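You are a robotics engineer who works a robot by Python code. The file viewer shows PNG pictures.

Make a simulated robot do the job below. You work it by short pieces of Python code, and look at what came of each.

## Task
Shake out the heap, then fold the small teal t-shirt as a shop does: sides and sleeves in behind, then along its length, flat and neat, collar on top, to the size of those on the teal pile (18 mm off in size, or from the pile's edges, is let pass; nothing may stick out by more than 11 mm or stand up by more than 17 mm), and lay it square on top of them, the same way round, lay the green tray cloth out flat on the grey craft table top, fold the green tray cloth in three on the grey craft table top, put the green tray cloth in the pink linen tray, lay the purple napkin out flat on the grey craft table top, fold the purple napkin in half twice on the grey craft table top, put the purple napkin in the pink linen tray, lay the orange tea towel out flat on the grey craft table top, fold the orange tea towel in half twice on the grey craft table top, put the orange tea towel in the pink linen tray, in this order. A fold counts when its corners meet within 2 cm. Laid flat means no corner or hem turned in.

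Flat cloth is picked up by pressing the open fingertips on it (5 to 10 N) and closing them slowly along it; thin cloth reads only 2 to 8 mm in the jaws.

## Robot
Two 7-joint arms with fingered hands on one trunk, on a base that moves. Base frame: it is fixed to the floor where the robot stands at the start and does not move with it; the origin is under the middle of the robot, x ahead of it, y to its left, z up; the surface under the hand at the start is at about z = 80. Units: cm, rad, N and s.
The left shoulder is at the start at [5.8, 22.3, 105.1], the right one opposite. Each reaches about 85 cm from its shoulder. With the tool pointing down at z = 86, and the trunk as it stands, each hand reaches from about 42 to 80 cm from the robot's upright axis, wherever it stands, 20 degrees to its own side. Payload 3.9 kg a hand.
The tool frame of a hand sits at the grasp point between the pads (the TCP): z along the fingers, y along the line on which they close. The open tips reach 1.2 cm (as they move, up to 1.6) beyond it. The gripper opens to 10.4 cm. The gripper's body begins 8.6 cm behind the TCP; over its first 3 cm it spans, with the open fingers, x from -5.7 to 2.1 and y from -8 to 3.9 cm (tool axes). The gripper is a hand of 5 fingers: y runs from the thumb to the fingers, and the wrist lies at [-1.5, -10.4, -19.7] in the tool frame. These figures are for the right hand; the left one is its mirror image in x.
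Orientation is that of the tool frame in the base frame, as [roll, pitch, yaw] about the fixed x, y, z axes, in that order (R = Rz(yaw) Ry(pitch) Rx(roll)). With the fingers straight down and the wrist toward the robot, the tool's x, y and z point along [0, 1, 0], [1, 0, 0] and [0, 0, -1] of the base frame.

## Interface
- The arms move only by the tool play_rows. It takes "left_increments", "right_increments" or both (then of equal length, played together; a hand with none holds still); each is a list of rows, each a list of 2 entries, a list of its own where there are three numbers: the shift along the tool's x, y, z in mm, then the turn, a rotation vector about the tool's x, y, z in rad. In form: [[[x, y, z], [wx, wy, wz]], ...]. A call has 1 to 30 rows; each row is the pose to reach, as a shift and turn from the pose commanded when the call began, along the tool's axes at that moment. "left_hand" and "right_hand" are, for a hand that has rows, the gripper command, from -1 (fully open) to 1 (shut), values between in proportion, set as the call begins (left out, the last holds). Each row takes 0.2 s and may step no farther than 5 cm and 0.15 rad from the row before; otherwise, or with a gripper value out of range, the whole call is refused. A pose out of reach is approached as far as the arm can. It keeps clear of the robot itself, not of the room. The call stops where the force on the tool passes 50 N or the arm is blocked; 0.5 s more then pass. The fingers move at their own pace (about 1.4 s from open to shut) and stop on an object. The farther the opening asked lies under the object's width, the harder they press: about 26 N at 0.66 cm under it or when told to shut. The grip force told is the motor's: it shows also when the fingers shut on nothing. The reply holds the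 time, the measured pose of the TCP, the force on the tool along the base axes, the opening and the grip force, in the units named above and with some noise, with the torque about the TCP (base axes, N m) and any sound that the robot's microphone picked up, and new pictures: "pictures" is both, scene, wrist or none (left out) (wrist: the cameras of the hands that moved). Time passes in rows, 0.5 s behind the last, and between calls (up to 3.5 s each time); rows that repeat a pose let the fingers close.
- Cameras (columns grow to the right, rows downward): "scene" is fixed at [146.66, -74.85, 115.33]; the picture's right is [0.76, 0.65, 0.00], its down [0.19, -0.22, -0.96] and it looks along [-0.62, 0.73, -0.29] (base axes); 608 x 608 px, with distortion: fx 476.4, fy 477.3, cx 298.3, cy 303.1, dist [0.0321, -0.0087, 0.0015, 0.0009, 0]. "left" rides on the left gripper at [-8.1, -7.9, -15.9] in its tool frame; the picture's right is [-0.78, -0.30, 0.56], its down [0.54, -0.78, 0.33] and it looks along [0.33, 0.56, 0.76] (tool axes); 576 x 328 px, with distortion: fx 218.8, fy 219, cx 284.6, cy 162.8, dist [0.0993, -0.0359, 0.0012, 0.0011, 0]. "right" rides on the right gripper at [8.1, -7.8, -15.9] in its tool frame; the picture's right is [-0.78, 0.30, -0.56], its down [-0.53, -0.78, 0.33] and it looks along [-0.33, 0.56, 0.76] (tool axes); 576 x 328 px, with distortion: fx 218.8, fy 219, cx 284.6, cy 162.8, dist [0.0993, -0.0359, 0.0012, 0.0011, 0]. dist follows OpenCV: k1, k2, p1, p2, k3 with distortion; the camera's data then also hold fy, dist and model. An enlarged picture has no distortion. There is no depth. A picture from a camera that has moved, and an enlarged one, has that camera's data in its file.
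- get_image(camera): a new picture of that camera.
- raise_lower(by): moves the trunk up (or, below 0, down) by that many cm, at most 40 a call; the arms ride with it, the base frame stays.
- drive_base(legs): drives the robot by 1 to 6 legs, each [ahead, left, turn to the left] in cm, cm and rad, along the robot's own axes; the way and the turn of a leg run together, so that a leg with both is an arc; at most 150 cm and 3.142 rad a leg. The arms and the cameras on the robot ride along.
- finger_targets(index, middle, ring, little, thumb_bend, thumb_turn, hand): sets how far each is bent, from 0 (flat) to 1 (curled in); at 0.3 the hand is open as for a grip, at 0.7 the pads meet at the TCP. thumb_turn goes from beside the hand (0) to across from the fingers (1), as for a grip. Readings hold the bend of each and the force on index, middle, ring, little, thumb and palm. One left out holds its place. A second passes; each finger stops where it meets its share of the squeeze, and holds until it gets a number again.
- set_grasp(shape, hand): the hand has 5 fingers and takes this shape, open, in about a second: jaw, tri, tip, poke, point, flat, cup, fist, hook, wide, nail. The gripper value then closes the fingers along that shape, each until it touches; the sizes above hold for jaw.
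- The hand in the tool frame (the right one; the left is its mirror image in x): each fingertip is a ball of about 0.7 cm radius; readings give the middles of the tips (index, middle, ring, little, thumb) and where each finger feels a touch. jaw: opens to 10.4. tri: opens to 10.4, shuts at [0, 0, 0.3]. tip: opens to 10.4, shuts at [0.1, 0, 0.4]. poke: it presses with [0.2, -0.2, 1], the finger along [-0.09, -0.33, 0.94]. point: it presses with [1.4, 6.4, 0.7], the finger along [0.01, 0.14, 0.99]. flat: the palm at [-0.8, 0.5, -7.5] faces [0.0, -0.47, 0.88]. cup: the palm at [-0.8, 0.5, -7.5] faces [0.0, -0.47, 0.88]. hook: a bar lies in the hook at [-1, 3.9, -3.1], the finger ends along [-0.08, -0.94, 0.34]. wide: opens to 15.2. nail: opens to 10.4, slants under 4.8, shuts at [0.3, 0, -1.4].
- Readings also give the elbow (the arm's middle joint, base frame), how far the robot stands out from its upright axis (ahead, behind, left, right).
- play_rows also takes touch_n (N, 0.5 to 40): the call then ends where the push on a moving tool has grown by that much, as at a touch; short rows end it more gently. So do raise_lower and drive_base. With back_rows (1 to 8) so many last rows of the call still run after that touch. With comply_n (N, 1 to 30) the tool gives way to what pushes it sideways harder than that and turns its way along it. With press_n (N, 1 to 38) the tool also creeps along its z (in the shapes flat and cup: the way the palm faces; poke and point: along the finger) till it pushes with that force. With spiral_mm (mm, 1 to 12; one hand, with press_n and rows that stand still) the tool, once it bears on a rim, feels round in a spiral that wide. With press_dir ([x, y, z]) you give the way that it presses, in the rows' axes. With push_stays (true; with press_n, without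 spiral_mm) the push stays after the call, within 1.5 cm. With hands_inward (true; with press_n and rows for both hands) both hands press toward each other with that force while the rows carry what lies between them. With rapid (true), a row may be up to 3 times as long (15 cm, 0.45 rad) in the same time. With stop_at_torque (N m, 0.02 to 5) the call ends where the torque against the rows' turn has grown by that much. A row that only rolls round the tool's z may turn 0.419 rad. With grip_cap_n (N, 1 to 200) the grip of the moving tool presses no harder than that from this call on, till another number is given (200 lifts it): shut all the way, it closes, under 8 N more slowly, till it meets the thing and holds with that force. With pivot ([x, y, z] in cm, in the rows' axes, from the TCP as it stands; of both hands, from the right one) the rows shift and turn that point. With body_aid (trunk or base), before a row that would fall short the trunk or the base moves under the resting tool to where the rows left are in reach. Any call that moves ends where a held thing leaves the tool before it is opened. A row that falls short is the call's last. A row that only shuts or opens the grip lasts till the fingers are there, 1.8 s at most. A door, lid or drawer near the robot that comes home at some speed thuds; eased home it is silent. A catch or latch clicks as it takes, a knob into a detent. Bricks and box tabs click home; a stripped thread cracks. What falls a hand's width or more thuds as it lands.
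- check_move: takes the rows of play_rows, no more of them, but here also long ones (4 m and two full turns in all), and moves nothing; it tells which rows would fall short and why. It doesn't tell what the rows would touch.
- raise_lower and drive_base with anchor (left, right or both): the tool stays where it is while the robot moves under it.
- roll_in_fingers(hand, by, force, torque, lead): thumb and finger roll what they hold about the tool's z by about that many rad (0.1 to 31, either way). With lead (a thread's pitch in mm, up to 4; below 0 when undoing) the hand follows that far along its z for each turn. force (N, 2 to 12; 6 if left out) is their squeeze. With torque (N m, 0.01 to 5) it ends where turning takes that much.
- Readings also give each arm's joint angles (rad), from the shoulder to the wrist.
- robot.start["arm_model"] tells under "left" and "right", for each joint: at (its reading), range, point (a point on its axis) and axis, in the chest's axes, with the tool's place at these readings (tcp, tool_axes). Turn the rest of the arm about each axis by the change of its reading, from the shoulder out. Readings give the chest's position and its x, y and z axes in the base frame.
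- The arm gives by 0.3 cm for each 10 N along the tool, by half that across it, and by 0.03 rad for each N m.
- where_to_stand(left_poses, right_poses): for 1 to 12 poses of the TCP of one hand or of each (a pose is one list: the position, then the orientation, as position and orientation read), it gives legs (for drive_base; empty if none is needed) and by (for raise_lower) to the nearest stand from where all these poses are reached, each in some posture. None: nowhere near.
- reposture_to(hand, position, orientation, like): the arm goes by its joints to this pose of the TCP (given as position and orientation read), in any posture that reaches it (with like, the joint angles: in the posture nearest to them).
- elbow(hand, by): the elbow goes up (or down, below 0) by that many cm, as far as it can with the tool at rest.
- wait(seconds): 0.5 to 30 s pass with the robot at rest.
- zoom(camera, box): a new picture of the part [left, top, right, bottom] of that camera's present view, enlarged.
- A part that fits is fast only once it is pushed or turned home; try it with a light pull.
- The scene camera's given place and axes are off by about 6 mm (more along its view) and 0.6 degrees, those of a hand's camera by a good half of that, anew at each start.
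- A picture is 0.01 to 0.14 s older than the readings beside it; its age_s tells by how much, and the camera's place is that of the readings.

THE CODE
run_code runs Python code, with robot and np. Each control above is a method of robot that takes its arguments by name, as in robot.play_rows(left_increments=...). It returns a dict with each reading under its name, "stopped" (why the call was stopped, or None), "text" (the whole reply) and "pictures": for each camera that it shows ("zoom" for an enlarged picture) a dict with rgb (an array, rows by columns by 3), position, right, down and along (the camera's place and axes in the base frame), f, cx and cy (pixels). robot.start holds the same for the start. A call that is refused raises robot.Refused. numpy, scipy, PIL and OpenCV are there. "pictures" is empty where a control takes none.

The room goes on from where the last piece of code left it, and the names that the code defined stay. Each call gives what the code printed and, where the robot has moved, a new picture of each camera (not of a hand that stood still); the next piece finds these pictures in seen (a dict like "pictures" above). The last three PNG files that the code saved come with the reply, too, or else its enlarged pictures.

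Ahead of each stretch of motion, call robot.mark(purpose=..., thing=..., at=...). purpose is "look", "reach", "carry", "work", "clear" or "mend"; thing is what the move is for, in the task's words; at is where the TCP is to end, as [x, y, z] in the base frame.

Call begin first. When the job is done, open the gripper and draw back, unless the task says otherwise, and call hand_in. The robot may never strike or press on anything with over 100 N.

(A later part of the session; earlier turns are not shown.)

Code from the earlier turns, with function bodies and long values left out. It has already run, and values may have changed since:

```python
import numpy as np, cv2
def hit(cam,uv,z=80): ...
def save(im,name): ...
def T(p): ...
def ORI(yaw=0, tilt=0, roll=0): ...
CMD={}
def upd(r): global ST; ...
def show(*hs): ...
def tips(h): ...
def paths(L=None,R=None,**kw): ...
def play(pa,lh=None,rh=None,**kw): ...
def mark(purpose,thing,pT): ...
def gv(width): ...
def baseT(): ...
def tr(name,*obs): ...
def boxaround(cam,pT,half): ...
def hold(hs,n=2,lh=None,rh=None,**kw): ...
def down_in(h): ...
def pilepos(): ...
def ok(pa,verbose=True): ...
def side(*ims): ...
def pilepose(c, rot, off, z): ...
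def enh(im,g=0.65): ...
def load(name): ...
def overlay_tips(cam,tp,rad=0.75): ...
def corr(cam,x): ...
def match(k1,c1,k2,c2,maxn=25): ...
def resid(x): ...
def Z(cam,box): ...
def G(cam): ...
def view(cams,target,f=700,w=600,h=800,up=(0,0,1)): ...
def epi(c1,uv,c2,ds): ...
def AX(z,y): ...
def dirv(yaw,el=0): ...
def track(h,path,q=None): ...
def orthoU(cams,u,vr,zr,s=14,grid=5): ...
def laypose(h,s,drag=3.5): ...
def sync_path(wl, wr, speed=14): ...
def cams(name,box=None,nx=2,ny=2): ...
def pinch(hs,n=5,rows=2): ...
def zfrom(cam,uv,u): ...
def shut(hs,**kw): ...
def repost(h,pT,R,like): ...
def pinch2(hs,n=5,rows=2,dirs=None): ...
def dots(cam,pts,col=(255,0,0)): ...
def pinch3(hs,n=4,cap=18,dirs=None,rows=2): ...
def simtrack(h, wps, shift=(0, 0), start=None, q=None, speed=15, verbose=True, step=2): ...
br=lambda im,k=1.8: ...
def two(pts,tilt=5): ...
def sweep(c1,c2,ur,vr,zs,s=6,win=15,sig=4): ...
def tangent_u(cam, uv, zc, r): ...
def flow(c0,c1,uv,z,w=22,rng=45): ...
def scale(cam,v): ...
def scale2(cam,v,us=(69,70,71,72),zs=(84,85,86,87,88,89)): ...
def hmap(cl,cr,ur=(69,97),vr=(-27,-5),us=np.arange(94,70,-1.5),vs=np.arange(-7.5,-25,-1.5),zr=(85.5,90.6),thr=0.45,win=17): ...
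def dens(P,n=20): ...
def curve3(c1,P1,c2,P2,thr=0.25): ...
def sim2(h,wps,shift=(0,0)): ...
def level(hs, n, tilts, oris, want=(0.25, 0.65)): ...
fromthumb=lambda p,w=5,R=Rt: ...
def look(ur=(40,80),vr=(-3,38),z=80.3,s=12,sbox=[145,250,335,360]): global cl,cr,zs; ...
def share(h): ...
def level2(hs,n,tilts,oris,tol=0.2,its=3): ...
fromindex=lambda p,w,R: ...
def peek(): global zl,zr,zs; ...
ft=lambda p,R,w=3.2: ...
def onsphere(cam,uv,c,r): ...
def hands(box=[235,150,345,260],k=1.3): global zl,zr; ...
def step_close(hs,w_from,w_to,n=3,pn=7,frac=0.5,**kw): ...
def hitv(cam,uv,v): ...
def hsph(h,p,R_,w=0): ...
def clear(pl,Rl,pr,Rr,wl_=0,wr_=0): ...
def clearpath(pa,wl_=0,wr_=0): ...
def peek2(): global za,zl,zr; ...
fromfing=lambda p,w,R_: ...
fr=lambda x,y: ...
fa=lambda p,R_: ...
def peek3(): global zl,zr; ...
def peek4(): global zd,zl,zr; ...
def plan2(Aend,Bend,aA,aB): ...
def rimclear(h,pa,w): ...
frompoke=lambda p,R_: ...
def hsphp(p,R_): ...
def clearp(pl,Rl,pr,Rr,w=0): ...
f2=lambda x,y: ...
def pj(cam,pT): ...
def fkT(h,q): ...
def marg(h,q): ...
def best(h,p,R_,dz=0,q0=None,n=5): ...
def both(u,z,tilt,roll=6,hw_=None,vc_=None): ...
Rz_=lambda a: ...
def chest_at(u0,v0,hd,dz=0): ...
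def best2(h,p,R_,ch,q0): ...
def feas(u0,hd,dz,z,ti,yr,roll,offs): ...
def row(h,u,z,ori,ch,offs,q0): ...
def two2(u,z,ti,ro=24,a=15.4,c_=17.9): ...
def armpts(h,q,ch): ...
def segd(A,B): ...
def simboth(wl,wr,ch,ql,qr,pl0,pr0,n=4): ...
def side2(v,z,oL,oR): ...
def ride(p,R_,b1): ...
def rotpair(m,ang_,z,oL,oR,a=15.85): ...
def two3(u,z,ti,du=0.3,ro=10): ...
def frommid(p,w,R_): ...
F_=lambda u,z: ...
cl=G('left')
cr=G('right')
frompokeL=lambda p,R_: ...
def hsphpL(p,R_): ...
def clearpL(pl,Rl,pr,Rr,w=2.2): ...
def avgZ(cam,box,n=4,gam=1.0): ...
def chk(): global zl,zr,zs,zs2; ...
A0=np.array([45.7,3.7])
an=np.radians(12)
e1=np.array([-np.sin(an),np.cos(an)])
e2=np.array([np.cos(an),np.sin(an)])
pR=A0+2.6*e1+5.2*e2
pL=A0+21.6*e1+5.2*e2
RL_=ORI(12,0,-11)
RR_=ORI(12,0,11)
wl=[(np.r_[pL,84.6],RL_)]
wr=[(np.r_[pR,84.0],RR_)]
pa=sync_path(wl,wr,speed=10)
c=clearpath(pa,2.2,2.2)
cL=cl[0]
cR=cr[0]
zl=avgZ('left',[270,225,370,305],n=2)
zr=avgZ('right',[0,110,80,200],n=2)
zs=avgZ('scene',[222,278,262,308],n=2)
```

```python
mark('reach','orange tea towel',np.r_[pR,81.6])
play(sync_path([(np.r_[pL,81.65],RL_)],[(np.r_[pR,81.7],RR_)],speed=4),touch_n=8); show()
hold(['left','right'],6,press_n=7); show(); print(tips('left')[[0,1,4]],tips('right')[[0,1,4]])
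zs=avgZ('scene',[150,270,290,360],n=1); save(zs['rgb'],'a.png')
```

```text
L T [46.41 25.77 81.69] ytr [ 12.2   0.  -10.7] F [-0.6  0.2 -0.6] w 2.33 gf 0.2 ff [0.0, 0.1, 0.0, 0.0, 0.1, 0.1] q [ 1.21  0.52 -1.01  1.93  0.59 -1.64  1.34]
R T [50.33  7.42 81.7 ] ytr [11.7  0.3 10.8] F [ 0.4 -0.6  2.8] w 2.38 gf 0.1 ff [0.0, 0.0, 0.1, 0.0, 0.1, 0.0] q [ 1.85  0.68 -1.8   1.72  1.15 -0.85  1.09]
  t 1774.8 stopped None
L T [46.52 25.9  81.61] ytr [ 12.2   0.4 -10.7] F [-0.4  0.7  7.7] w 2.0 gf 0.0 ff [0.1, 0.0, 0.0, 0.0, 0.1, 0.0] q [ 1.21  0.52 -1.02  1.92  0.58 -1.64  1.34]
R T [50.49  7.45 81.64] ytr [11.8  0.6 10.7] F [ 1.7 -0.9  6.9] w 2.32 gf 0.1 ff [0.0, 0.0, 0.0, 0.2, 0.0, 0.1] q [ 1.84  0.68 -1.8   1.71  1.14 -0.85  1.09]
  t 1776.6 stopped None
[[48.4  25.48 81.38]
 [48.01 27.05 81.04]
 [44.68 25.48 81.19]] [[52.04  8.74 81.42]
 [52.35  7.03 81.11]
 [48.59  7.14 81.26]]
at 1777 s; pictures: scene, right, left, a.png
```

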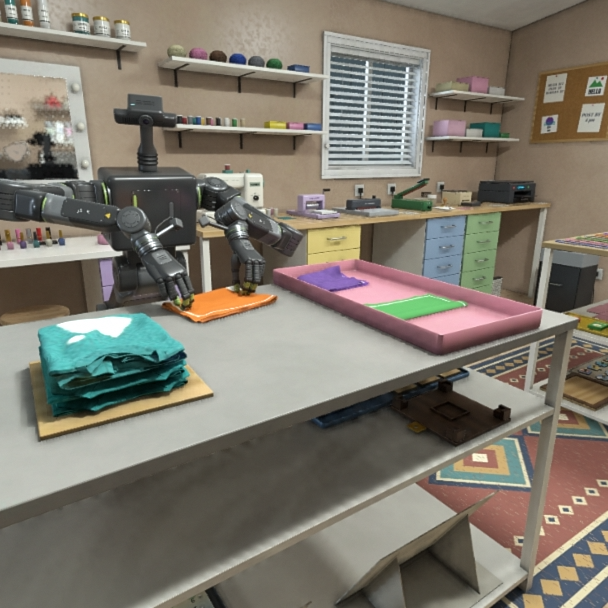

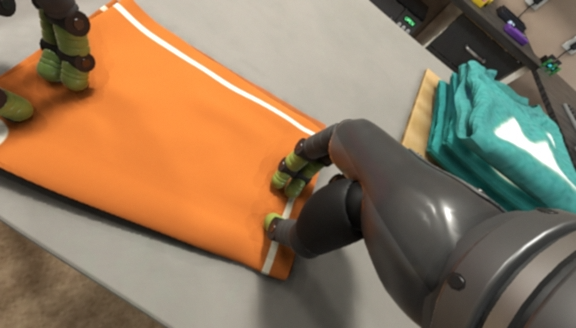

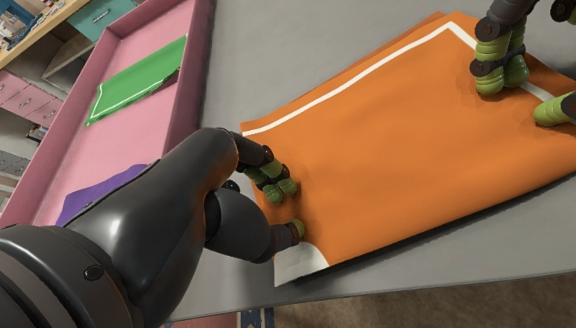

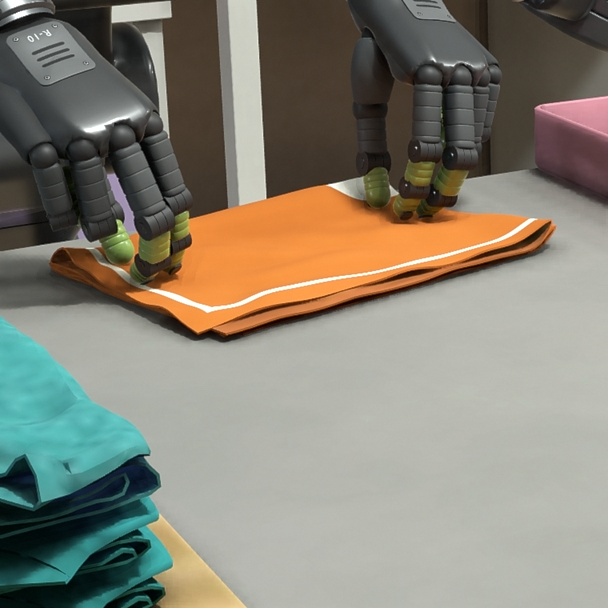

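```python
A0=np.array([45.8,3.8]); A1=np.array([37.7,4.6]); a0=12.2
pl0=T(CMD['left'][0]); pr0=T(CMD['right'][0])
def rigid(p,f):
    d=np.radians(-a0*min(1,f/0.75)); Rm=np.array([[np.cos(d),-np.sin(d)],[np.sin(d),np.cos(d)]])
    d1=np.radians(-a0); R1=np.array([[np.cos(d1),-np.sin(d1)],[np.sin(d1),np.cos(d1)]])
    Lend=A1+R1@(pl0[:2]-A0); Lf=pl0[:2]+f*(Lend-pl0[:2])
    return np.r_[Lf+Rm@(p[:2]-pl0[:2]),p[2]], 12-a0*min(1,f/0.75)
def wpsf(fs):
    wl=[];wr=[]
    for f in fs:
        q,y=rigid(pl0,f); wl.append((q,ORI(y,0,-11)))
        q,y=rigid(pr0,f); wr.append((q,ORI(y,0,11)))
    return wl,wr
wl,wr=wpsf([0.25,0.5,0.75,1.0]); print([np.round(w[0],1) for w in wl],[np.round(w[0],1) for w in wr])
pa=sync_path(wl,wr,speed=3.5); c=clearpath(pa,2.2,2.2); g=ok(pa)
if g and c>1.2:
    wl,wr=wpsf([0.2,0.4]); pa=sync_path(wl,wr,speed=3.5)
    mark('work','orange tea towel',wr[-1][0])
    play(pa,press_n=7); show(); print(tips('left')[[0,1,4]],tips('right')[[0,1,4]])
    look(ur=(34,66),vr=(-2,36),z=80.8,s=12,sbox=[140,270,280,360])
```

```text
[array([45.7, 25.9, 81.6]), array([44.8, 26. , 81.6]), array([43.9, 26. , 81.6]), array([43.1, 26. , 81.6])] [array([48.3,  7.2, 81.6]), array([46.1,  7.1, 81.6]), array([43.9,  7.1, 81.6]), array([43.1,  7.2, 81.6])]
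clearance (4.2, 21, 21) row 0 of 12
OK
L T [45.16 25.89 81.59] ytr [  5.6  -0.1 -11.5] F [1.  0.5 4.4] w 2.39 gf 8.6 ff [0.1, 0.1, 0.1, 0.0, 0.0, 0.1] q [ 1.19  0.57 -1.    1.97  0.65 -1.57  1.25]
R T [46.93  7.19 81.77] ytr [ 5.5 -0.2 11. ] F [1.4 0.6 7.1] w 2.4 gf 0.0 ff [0.0, 0.0, 0.0, 0.0, 0.0, 0.0] q [ 1.84  0.72 -1.79  1.88  1.02 -0.97  1.33]
  t 1778.3 stopped None
[[46.97 25.22 81.3 ]
 [46.92 26.86 81.05]
 [43.55 25.72 81.46]] [[48.6   8.3  81.53]
 [48.76  6.51 81.24]
 [45.    7.09 81.42]]
at 1779 s; pictures: scene, right, left, b.png, c.png, a.png
```

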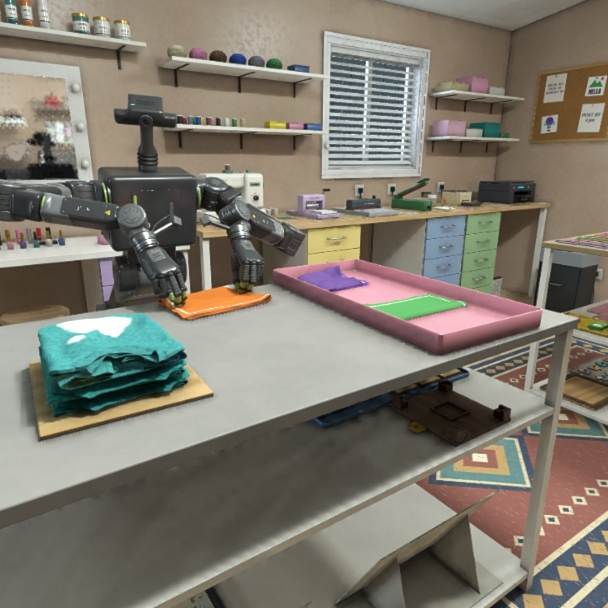

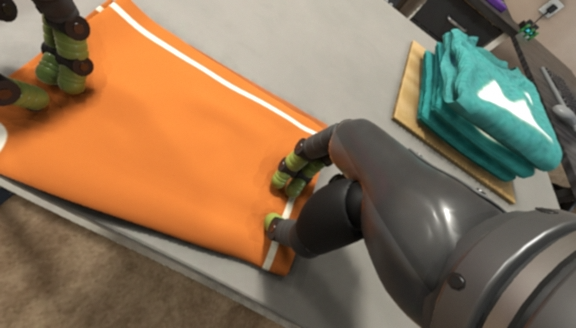

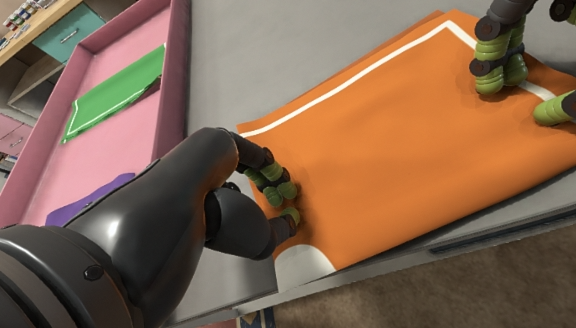

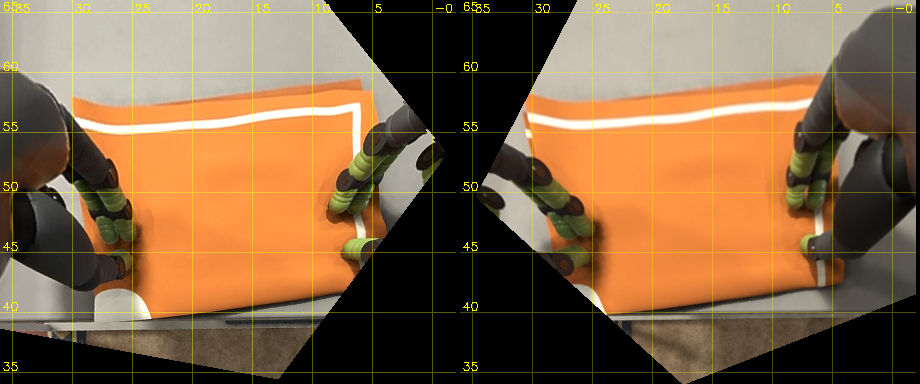

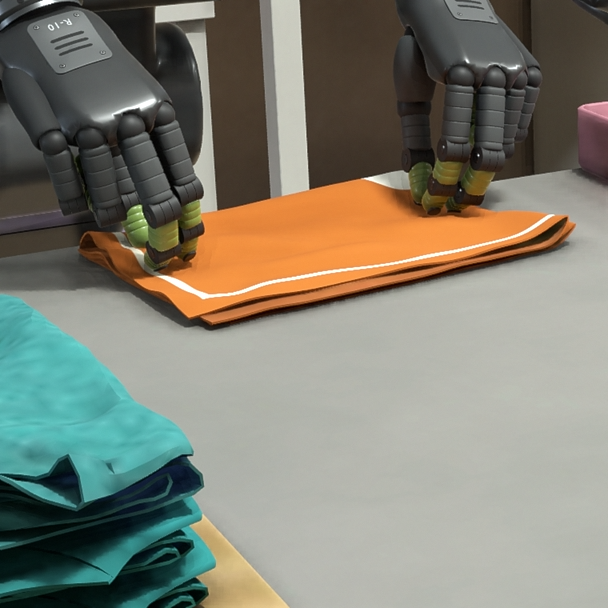

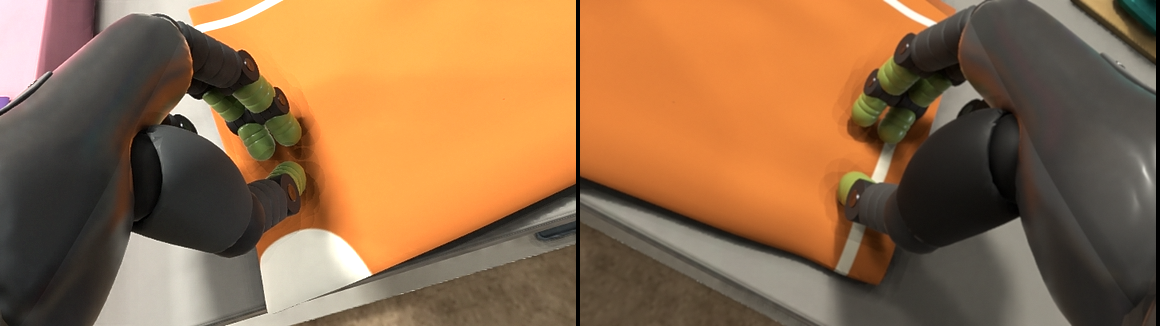

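```python
r=robot.get_image(camera='left'); print(list(r.keys())); print(r['text'][:1500])
zl=avgZ('left',[240,170,340,270],n=2); save(zl['rgb'],'a.png')
```

```text
['stopped', 'text', 'taken', 'pictures']
taken
at 1779 s; pictures: a.png
```

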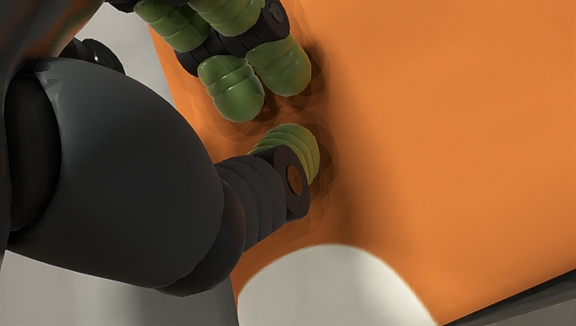

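```python
r=upd(robot.wait(seconds=0.5)); show(); print(tips('left')[[0,1,4]]); print(r['text'][:1200])
```

```text
L T [44.98 25.87 81.52] ytr [  5.5  -0.4 -11.4] F [-1.1  0.5  4.3] w 2.04 gf 0.1 ff [0.0, 0.1, 0.0, 0.0, 0.0, 0.0] q [ 1.19  0.57 -1.    1.97  0.65 -1.57  1.25]
R T [46.94  7.19 81.77] ytr [ 5.5  0.3 10.9] F [ 1.9 -0.4  6.3] w 2.3 gf 0.0 ff [0.0, 0.0, 0.1, 0.0, 0.0, 0.0] q [ 1.84  0.73 -1.79  1.88  1.01 -0.97  1.34]
  t 1779.1 stopped None
[[46.8  25.11 81.29]
 [46.39 26.78 81.1 ]
 [43.37 25.59 81.27]]
t: 1779.1
left_position: [50.48, 12.03, 81.52]
left_orientation: [-3.135, 0.199, 1.38]
left_wrist_force: [-0.9, 0.8, 4.3]
left_mean force: [0.2, 0.16, 4.6]
left_ft_torque: [0.06, -0.04, 0.05]
left_grip_width: 2.04
left_gripper_force: 0.1
left_shape: tri
left_bend: [0.62, 0.65, 0.96, 0.97, 0.63, 1.0]
left_finger forces: [0.0, 0.1, 0.0, 0.0, 0.0, 0.0]
left_fingertips: [[-0.87, 1.74, 0.4], [0.84, 1.49, 0.25], [2.53, -0.6, -5.6], [3.57, -0.95, -6.26], [-0.07, -1.63, 0.28]]
left_joint angles: [1.19, 0.572, -0.997, 1.97, 0.651, -1.573, 1.248]
left_elbow: [37.05, 47.44, 90.09]
right_position: [47.05, -6.44, 81.77]
right_orientation: [3.137, -0.191, 1.38]
right_wrist_force: [1.7, -0.9, 6.3]
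right_mean force: [1.43, -0.38, 6.15]
right_ft_torque: [-0.05, -0.12, 0.04]
right_grip_width: 2.3
right_gripper_force: 0.0
right_shape: tri
right_bend: [0.61, 0.62, 0.95, 0.96, 0.61, 1.0]
right_finger forces: [0.0, 0.0, 0.1, 0.0, 0.0, 0.0]
right_fingertips: [[0.89, 1.77, 0.41], [-0.86, 1.67, 0.44], [-2.52, -0.75, -5.49], [-3.57, -0.76, -6.24], [0.02, -1.93, 0.37]]
right_joint angles: [1.841, 0.726, -1.792, 1.883, 1.012, -0.972, 1.339]
right_elbow: [14.62, -30.79, 105.9]
trunk travel left (down, up): [-1
at 1779 s; pictures: scene
```

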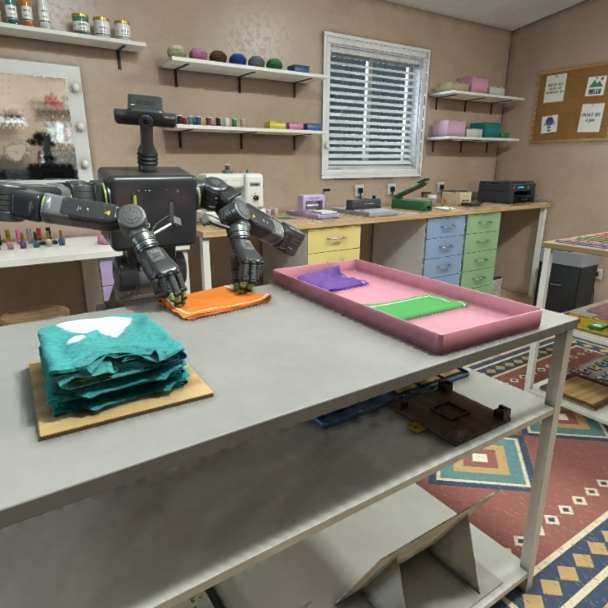

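```python
wl,wr=wpsf([0.6,0.75,1.0])
wl=[(np.r_[w[0][:2],T(CMD['left'][0])[2]-0.05],w[1]) for w in wl]; wr=[(np.r_[w[0][:2],T(CMD['right'][0])[2]],w[1]) for w in wr]
pa=sync_path(wl,wr,speed=3.5)
mark('work','orange tea towel',wr[-1][0])
play(pa,press_n=7); show(); print(tips('left')[[0,1,4]],tips('right')[[0,1,4]])
look(ur=(32,64),vr=(-2,36),z=80.8,s=12,sbox=[130,265,270,355])
```

```text
L T [43.12 25.98 81.69] ytr [ -0.4   0.1 -10.9] F [ 2.4 -1.1  8. ] w 2.07 gf 0.0 ff [0.1, 0.0, 0.0, 0.0, 0.0, 0.1] q [ 1.17  0.62 -0.99  2.04  0.69 -1.54  1.18]
R T [43.08  7.23 81.57] ytr [-0.4  0.4 10.9] F [1.5 0.3 6.9] w 1.7 gf 1.3 ff [0.0, 0.0, 0.1, 0.0, 0.1, 0.0] q [ 1.83  0.75 -1.78  2.05  0.9  -1.12  1.56]
  t 1781.0 stopped None
[[44.85 25.04 81.47]
 [45.17 26.75 81.01]
 [41.16 25.92 81.26]] [[44.57  8.1  81.39]
 [44.51  6.5  81.21]
 [41.65  7.2  81.28]]
at 1781 s; pictures: scene, right, left, b.png, c.png, a.png
```

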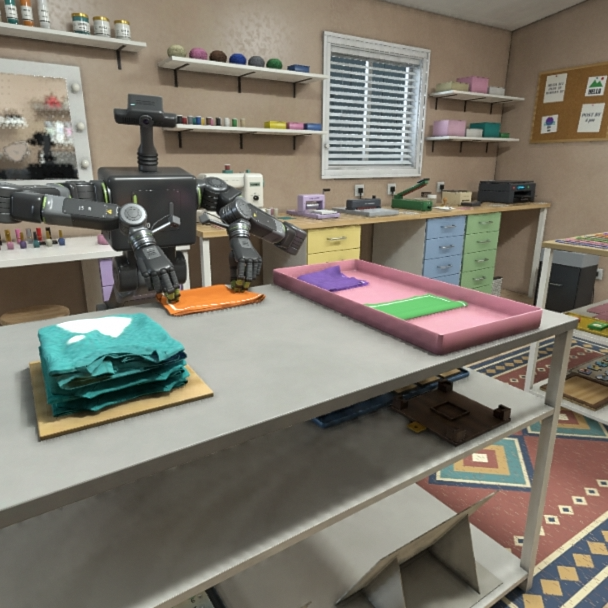

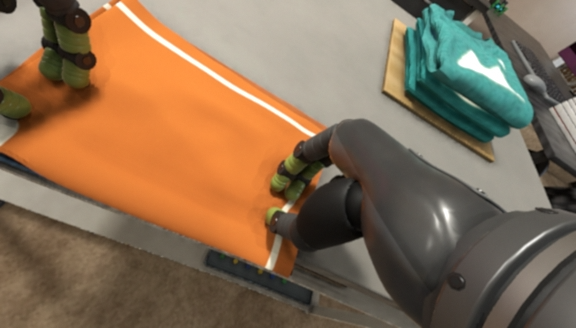

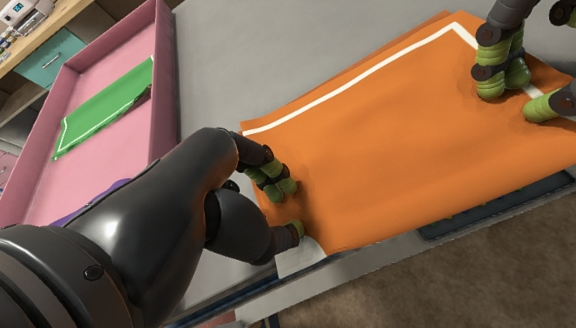

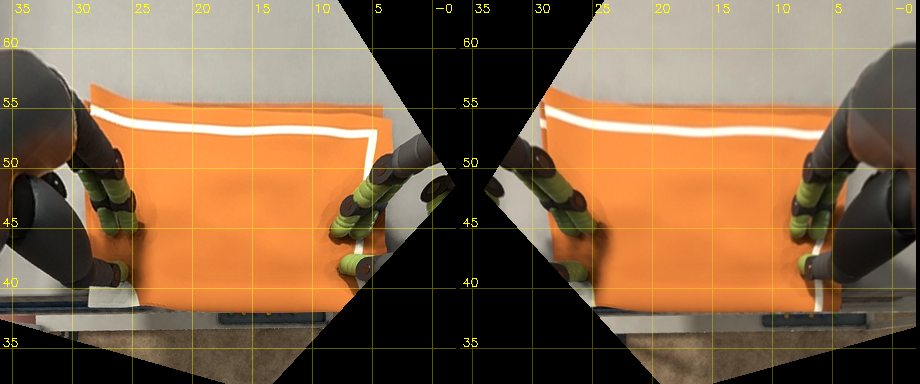

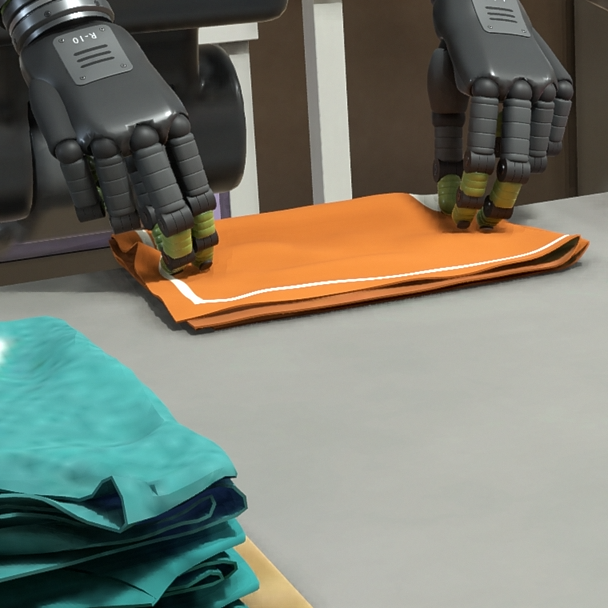

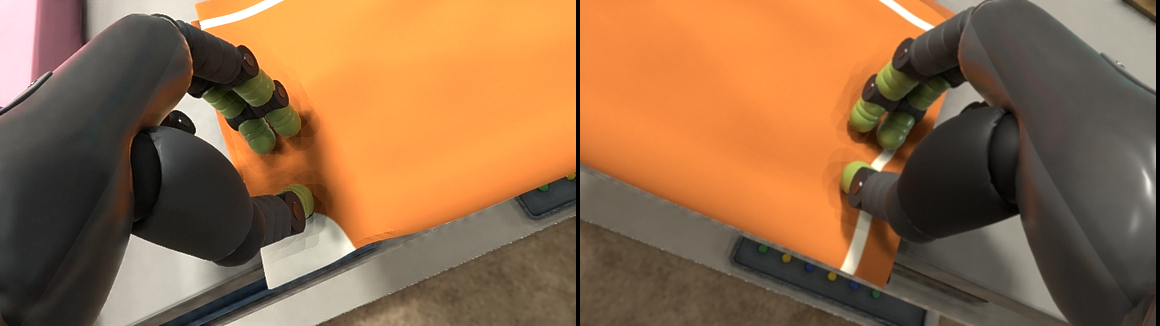

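```python
pl=T(CMD['left'][0]); pr=T(CMD['right'][0]); RL_=ORI(0,0,-11); RR_=ORI(0,0,11)
mark('work','orange tea towel',pr+[-0.45,0,0])
play(paths(L=[(pl+[-0.55,0,0],RL_)],R=[(pr+[-0.45,0,0],RR_)],n=3),press_n=7); show()
pl=T(CMD['left'][0]); pr=T(CMD['right'][0])
mark('clear','orange tea towel',pr+[-1,0,3.5])
play(sync_path([(pl+[0,0,1.6],RL_),(pl+[-1.2,0,3.6],ORI(0,4,-11))],[(pr+[0,0,1.6],RR_),(pr+[-1.2,0,3.6],ORI(0,4,11))],speed=6)); show()
look(ur=(32,64),vr=(-2,36),z=80.8,s=12,sbox=[130,265,270,355])
```

```text
L T [42.6  26.05 81.57] ytr [  0.1  -0.1 -11.2] F [ 1.9 -0.4  6.6] w 2.24 gf 0.1 ff [0.0, 0.0, 0.0, 0.1, 0.0, 0.0] q [ 1.17  0.62 -0.99  2.06  0.69 -1.55  1.2 ]
R T [42.71  7.29 81.6 ] ytr [ 0.2 -0.1 11.2] F [1.9 0.  6.4] w 1.53 gf 0.5 ff [0.1, 0.0, 0.0, 0.0, 0.1, 0.0] q [ 1.83  0.76 -1.78  2.06  0.92 -1.12  1.55]
  t 1782.6 stopped None
  off right [-0.23 -0.24 -0.49] 0.014
L T [41.21 26.02 84.77] ytr [  0.1   3.4 -10.4] F [ 0.2 -1.4  0.1] w 2.17 gf 0.2 ff [0.1, 0.0, 0.1, 0.0, 0.1, 0.1] q [ 1.2   0.63 -0.96  2.16  0.68 -1.64  1.24]
R T [41.28  7.05 84.71] ytr [ 0.2  3.2 10.8] F [-1.2  0.6 -1. ] w 2.19 gf 0.0 ff [0.0, 0.1, 0.0, 0.0, 0.0, 0.0] q [ 1.87  0.79 -1.74  2.17  0.89 -1.19  1.59]
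  t 1784.0 stopped None
at 1784 s; pictures: scene, right, left, b.png, c.png, a.png
```

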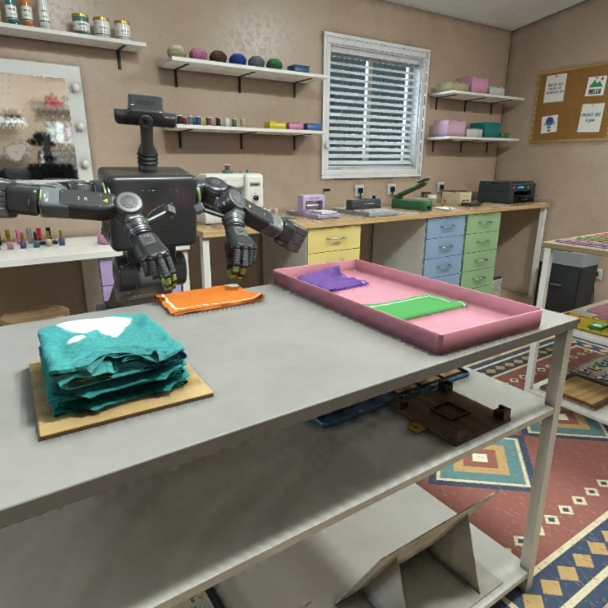

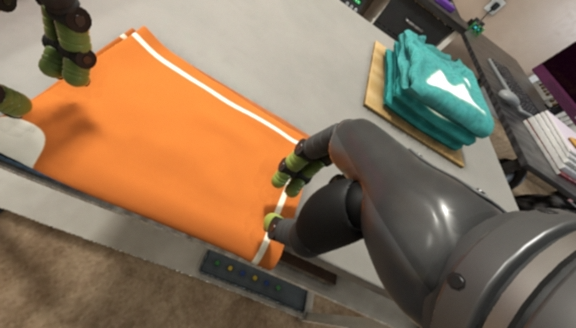

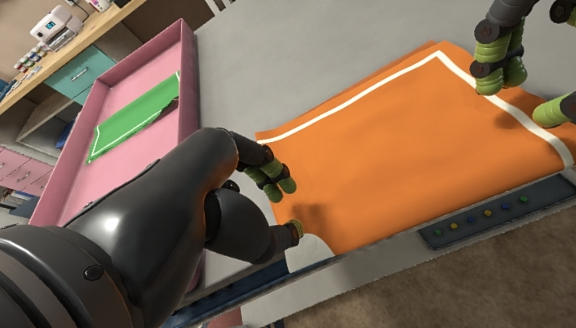

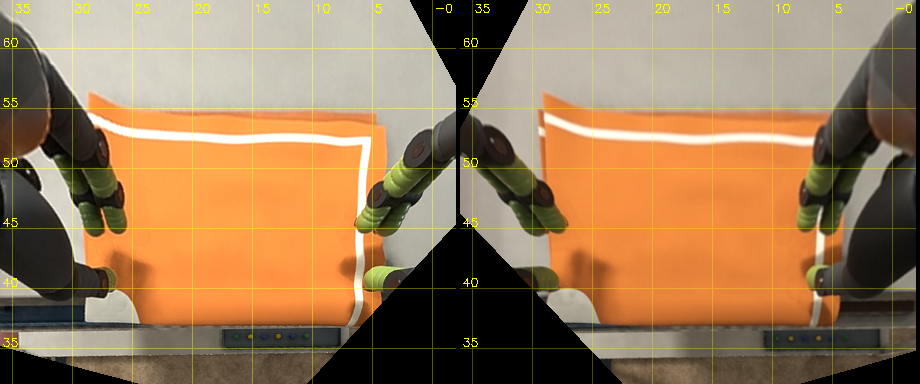

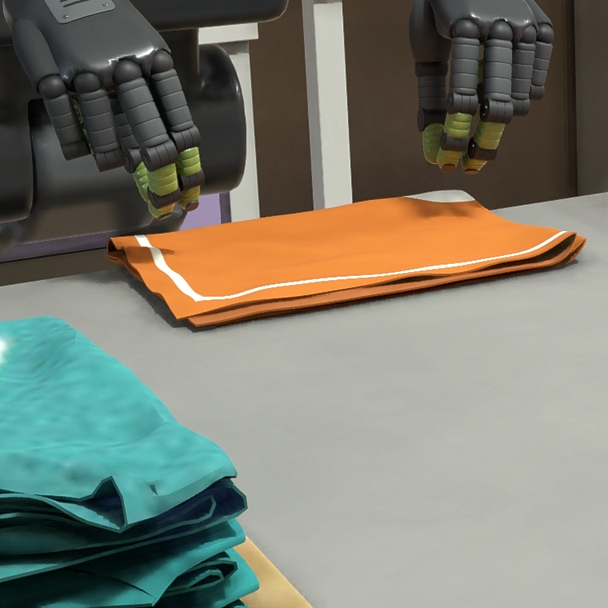

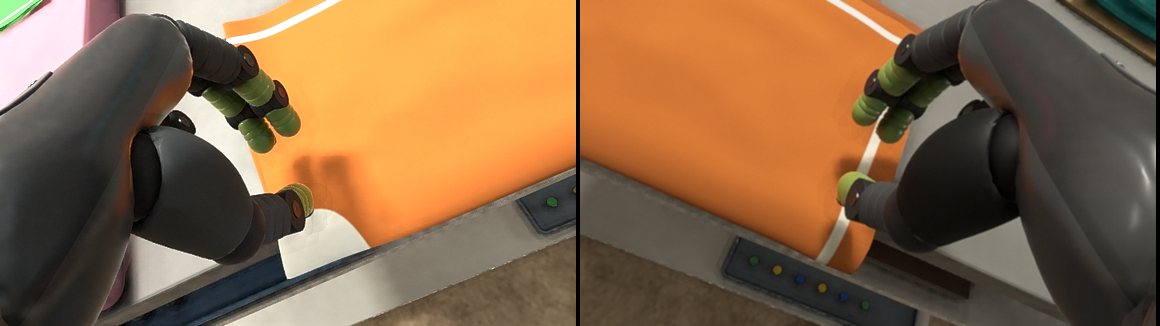

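```python
z1=avgZ('scene',[145,285,185,325],n=3,gam=0.8); z2=avgZ('scene',[215,275,270,315],n=2)
zl=avgZ('left',[270,215,370,295],n=2); zr=avgZ('right',[225,215,315,285],n=2); zl2=avgZ('left',[506,110,576,190],n=2)
save(side(z1['rgb'],z2['rgb']),'a.png'); save(np.vstack([side(zl['rgb'],zr['rgb']),side(zl2['rgb'],zl2['rgb']*0)]),'b.png')
```

```text
at 1784 s; pictures: a.png, b.png
```

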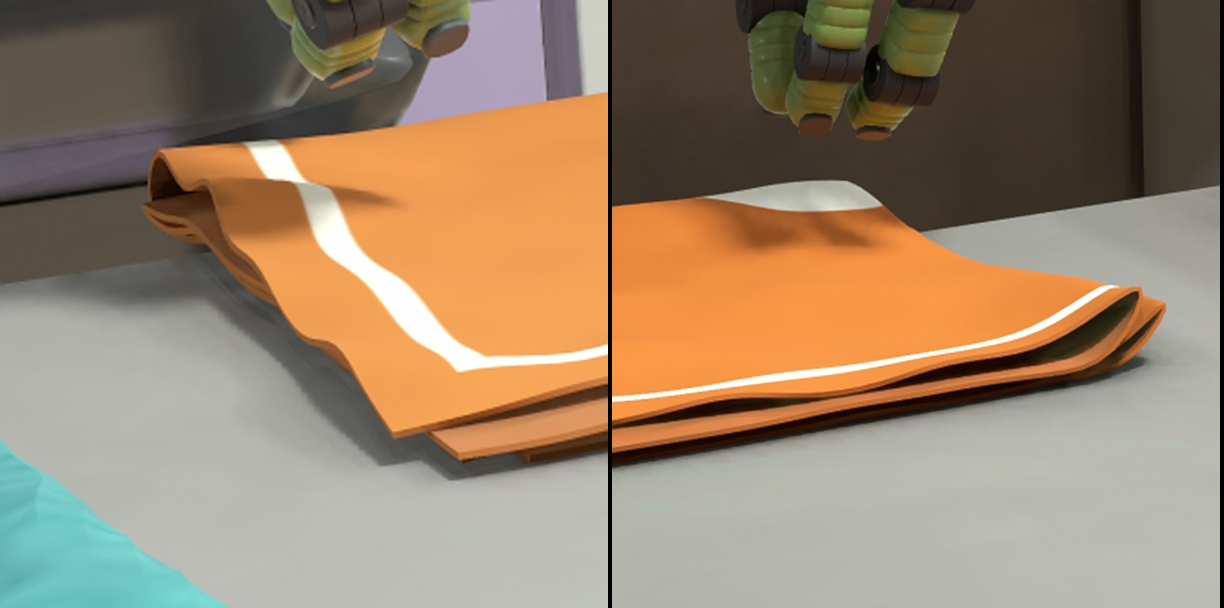

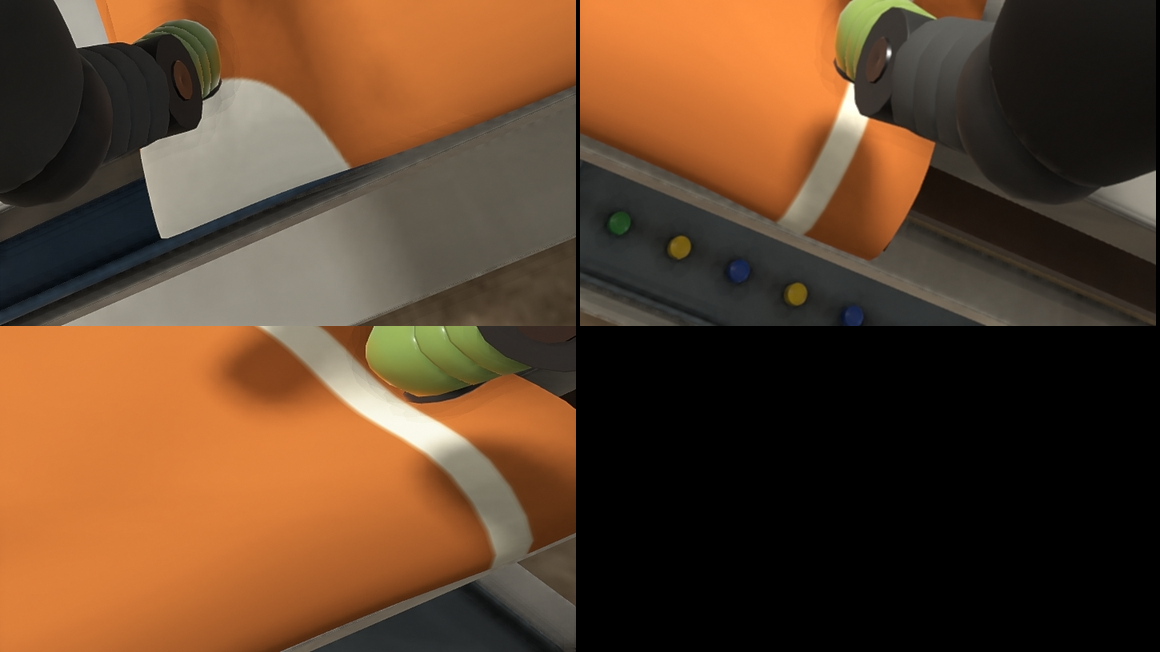

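```python
tr('left corner',(zl,(163,238)),(z2,(850-612,182)))
curve3(z1,[(143,207),(150,185),(160,152),(185,190),(210,182),(235,235)],zr,[(935-580,143),(920-580,185),(903-580,220),(885-580,248),(875-580,259),(868-580,266)],thr=0.8)
tr('stripe',(zl2,(512,563-326)),(zr,(795-580,228)))
for q in [(163,238),(352,168)]: print([np.round(T(hit(zl,q,z)),2) for z in (80.5,81.3)])
for q in [(295,258),(215,228),(20,145)]: print([np.round(T(hit(zr,q,z)),2) for z in (80.5,81.3)])
```

```text
left corner [37.2  28.87 80.76] [0. 0.]
(143, 207) [[38.6, 4.3, 80.3], [36.9, 4.7, 79.9]]
(150, 185) [[38.7, 4.4, 80.7], [36.9, 4.8, 80.3]]
(160, 152) [[38.7, 4.6, 81.3], [36.8, 5.0, 80.8]]
(185, 190) [[39.4, 4.6, 80.8], [37.0, 5.1, 80.2]]
(210, 182) [[39.4, 4.8, 81.0], [37.0, 5.4, 80.4]]
(235, 235) [[39.7, 4.8, 80.2]]
stripe [37.03  6.22 79.61] [0.06 0.06]
[array([37.25, 28.97, 80.5 ]), array([37.07, 28.66, 81.3 ])]
[array([37.07, 24.39, 80.5 ]), array([36.9 , 24.25, 81.3 ])]
[array([36.98,  4.77, 80.5 ]), array([36.8 ,  5.04, 81.3 ])]
[array([36.9 ,  6.45, 80.5 ]), array([36.72,  6.67, 81.3 ])]
[array([36.87, 10.41, 80.5 ]), array([36.7 , 10.47, 81.3 ])]
at 1784 s; pictures: none, as the robot has not moved
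```

```python
zl=avgZ('left',[235,110,305,160],n=3); zr=avgZ('right',[100,10,170,60],n=3); zl3=avgZ('left',[405,20,475,70],n=3); zr3=avgZ('right',[0,95,90,175],n=3)
save(np.vstack([side(zl['rgb'],zr['rgb']),side(zl3['rgb'],zr3['rgb'])]),'a.png')
```

```text
at 1784 s; pictures: a.png
```

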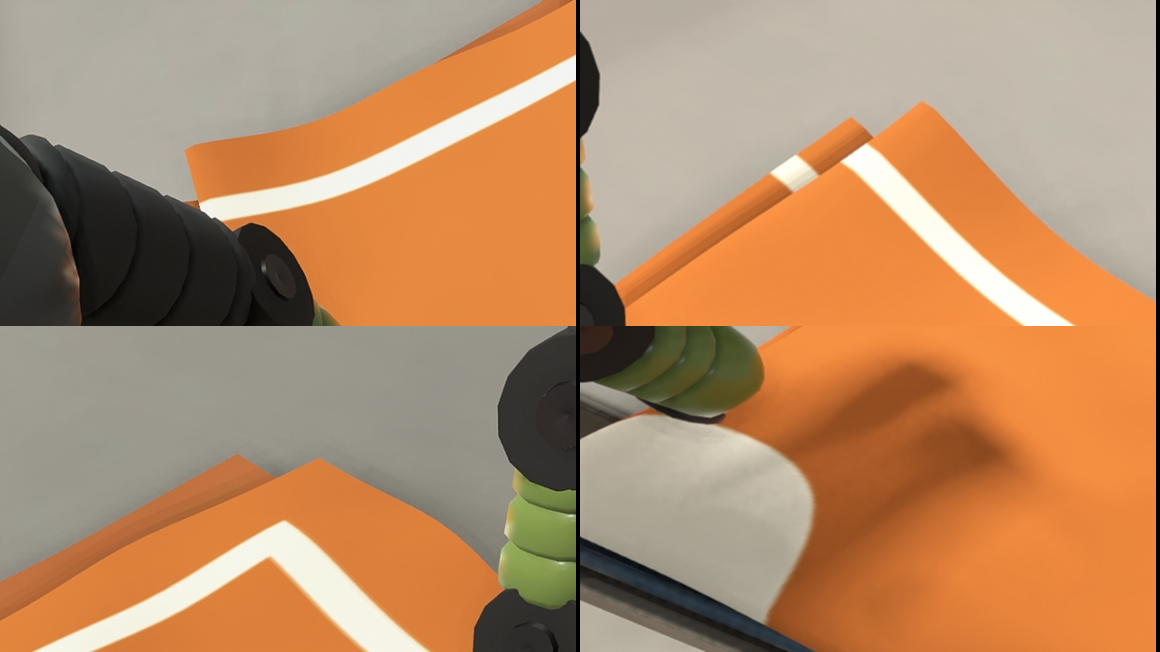

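```python
tr('upper apex',(zl,(187,149)),(zr,(922-580,102)))
tr('upper apex',(z2,(1141-612,290)),(zr,(922-580,102)))
tr('lower apex',(z2,(1165-612,305)),(zr,(851-580,117)))
tr('C0',(zl3,(320,459-326)),(z1,(393,434)))
tr('C1',(zl3,(238,455-326)),(z1,(460,455)))
print(np.round(T(hit(z1,(528,458),79.95)),2),np.round(T(hit(z1,(528,458),80.1)),2))
zl=avgZ('left',[270,215,370,295],n=1)
tr('dot at left edge',(zr3,(645-580,413-326)),(z2,(880-612,207)))
```

```text
upper apex [55.   28.18 81.86] [0.03 0.03]
upper apex [54.84 28.05 82.03] [0. 0.]
lower apex [54.31 28.99 81.4 ] [0. 0.]
C0 [53.74  3.66 80.42] [0.01 0.01]
C1 [54.98  4.3  80.31] [0. 0.]
[54.6   5.5  79.95] [55.06  5.35 80.1 ]
dot at left edge [39.59 28.62 80.66] [0.03 0.03]
at 1784 s; pictures: 3780_zoom.png
```

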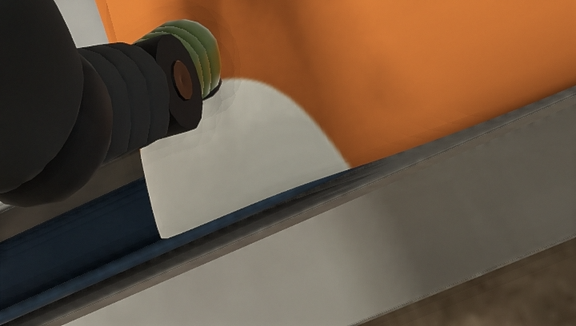

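```python
vL,vR=26.7,7.0; w0=5.8
def TL(u,z,ti,w): R_=ORI(0,ti,-10); return (fromthumb((u,vL,z),w,R_),R_)
def TR(u,z,ti,w): R_=ORI(0,ti,10); return (fromthumb((u,vR,z),w,R_),R_)
wl=[TL(35.4,84.0,13,w0),TL(34.6,81.0,30,w0),TL(35.3,78.5,43,w0),TL(38.5,78.2,44,w0)]
wr=[TR(35.4,84.0,15,w0),TR(34.6,81.0,35,w0),TR(35.3,78.4,51,w0),TR(38.5,78.1,54,w0)]
print(sim2('left',wl)); print(sim2('right',wr))
pa=sync_path(wl,wr,speed=9); c=clearpath(pa,w0,w0); g=ok(pa)
for h in pa:
    print(h)
    for a in pa[h]:
        s,r_=hsph(h,T(a[0]),a[1],w0); inside=(s[:,0]+r_>39.8)&(s[:,2]-r_<80.2)&(s[:,2]+r_>76)
        print(np.round(s[2,[0,2]],1),np.round(s[1,[0,2]],1),np.round(s[[7,8]][:,[0,2]].ravel(),1),np.where(inside)[0])
```

```text
(np.float64(0.0), array([ 0.83,  0.66, -1.3 ,  2.24, -0.54, -1.62,  1.26]), array([ 1.18,  0.79, -0.97,  2.46,  0.61, -1.28,  1.53]), array([ 0.86,  0.77, -1.28,  2.31, -0.51, -1.28,  1.53]), array([13., 61., 85.]))
(np.float64(0.0), array([ 1.45,  0.73, -2.11,  2.23, -0.68, -1.64,  1.65]), array([ 1.86,  0.83, -1.75,  2.48,  0.8 , -1.22,  2.04]), array([ 1.47,  0.73, -2.1 ,  2.27, -0.68, -1.59,  2.04]), array([ 21., -26.,  96.]))
clearance (4.7, 21, 21) row 0 of 11
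OK
left
[36.8 84.4] [43.9 85.1] [42.1 88.3 41.7 88.7] []
[35.8 84.2] [42.9 85.3] [40.9 88.4 40.4 88.8] []
[35.2 83.8] [42.2 85.5] [40.  88.4 39.5 88.7] []
[34.8 83. ] [41.6 85.3] [39.1 88.1 38.6 88.3] []
[34.6 81.9] [41.2 84.8] [38.4 87.4 37.9 87.6] []
[34.7 80.9] [41.  84.4] [38.  86.6 37.4 86.8] []
[34.9 79.8] [40.8 83.8] [37.7 85.8 37.1 85.9] []
[35.1 78.8] [40.8 83.3] [37.4 85.1 36.9 85.1] []
[35.5 78.4] [40.9 83.2] [37.5 84.8 37.  84.8] []
[36.9 78.3] [42.3 83.1] [38.8 84.6 38.3 84.7] []
[38.5 78.2] [43.9 83.1] [40.4 84.6 39.9 84.6] []
right
[36.7 84.3] [43.9 85. ] [42.1 88.2 41.6 88.6] []
[35.8 84.1] [42.9 85.4] [40.8 88.5 40.3 88.9] []
[35.2 83.8] [42.1 85.8] [39.8 88.7 39.3 88.9] []
[34.8 83. ] [41.5 85.7] [38.8 88.3 38.3 88.5] []
[34.6 81.9] [40.9 85.3] [38.  87.6 37.5 87.8] []
[34.7 80.9] [40.6 84.9] [37.4 86.9 36.9 87. ] []
[34.9 79.7] [40.4 84.4] [37.  86.  36.5 86.1] []
[35.2 78.7] [40.2 83.9] [36.6 85.2 36.1 85.2] []
[35.5 78.3] [40.2 83.8] [36.6 84.9 36.  84.8] []
[36.9 78.2] [41.4 83.8] [37.8 84.8 37.2 84.7] []
[38.5 78.1] [42.9 83.8] [39.3 84.7 38.7 84.6] []
at 1784 s; pictures: scene
```

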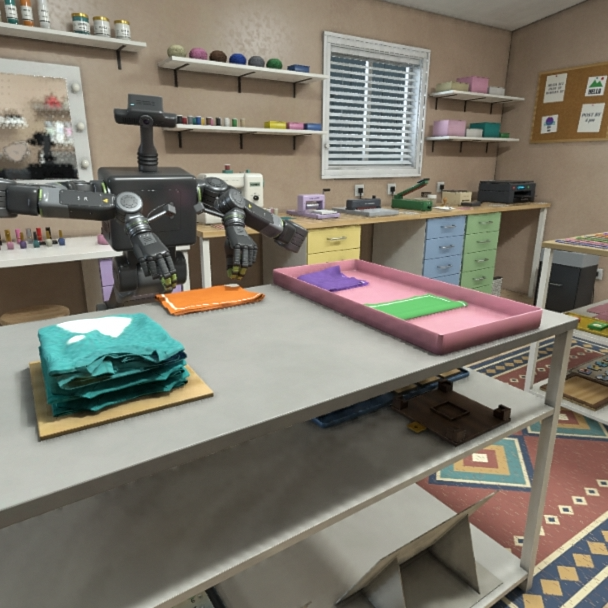

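```python
wl=[TL(35.4,84.0,13,w0),TL(34.6,81.2,30,w0),TL(35.3,78.8,43,w0),TL(38.5,78.55,44,w0)]
wr=[TR(35.4,84.0,15,w0),TR(34.6,81.0,35,w0),TR(35.3,78.4,51,w0),TR(38.5,78.2,54,w0)]
pa=sync_path(wl,wr,speed=8)
mark('reach','orange tea towel',wr[-1][0])
play(pa,lh=gv(w0),rh=gv(w0)); show(); print(tips('left')[[0,1,4]],tips('right')[[0,1,4]])
def pinchlook():
    global z1,zl,zr
    z1=avgZ('scene',[145,280,185,325],n=2,gam=0.8); z2=avgZ('scene',[215,270,270,315],n=1)
    zl=avgZ('left',[230,160,390,290],n=1,gam=0.8); zr=avgZ('right',[180,160,340,290],n=1,gam=0.8)
    save(side(z1['rgb'],z2['rgb']),'a.png'); save(side(zl['rgb'],zr['rgb']),'b.png')
pinchlook()
```

```text
off left [-0.39 -0.22 -0.5 ] 0.01
L T [40.52 26.53 80.76] ytr [-0.1 43.4 -9.9] F [-0.8  0.4  0.3] w 5.73 gf 0.1 ff [0.0, 0.0, 0.0, 0.0, 0.0, 0.0] q [ 0.87  0.77 -1.3   2.31 -0.51 -1.3   1.53]
R T [40.41  7.09 81.3 ] ytr [-0.2 54.1 10.1] F [-0.3  0.6 -0.4] w 5.62 gf 0.0 ff [0.1, 0.1, 0.0, 0.0, 0.1, 0.0] q [ 1.44  0.74 -2.06  2.27 -0.69 -1.58  2.01]
  t 1786.7 stopped None
[[43.26 25.63 83.11]
 [43.48 27.24 82.87]
 [37.99 26.52 78.03]] [[42.73  7.86 84.09]
 [42.92  6.31 83.95]
 [38.48  7.11 78.12]]
at 1787 s; pictures: scene, right, left, a.png, b.png
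```

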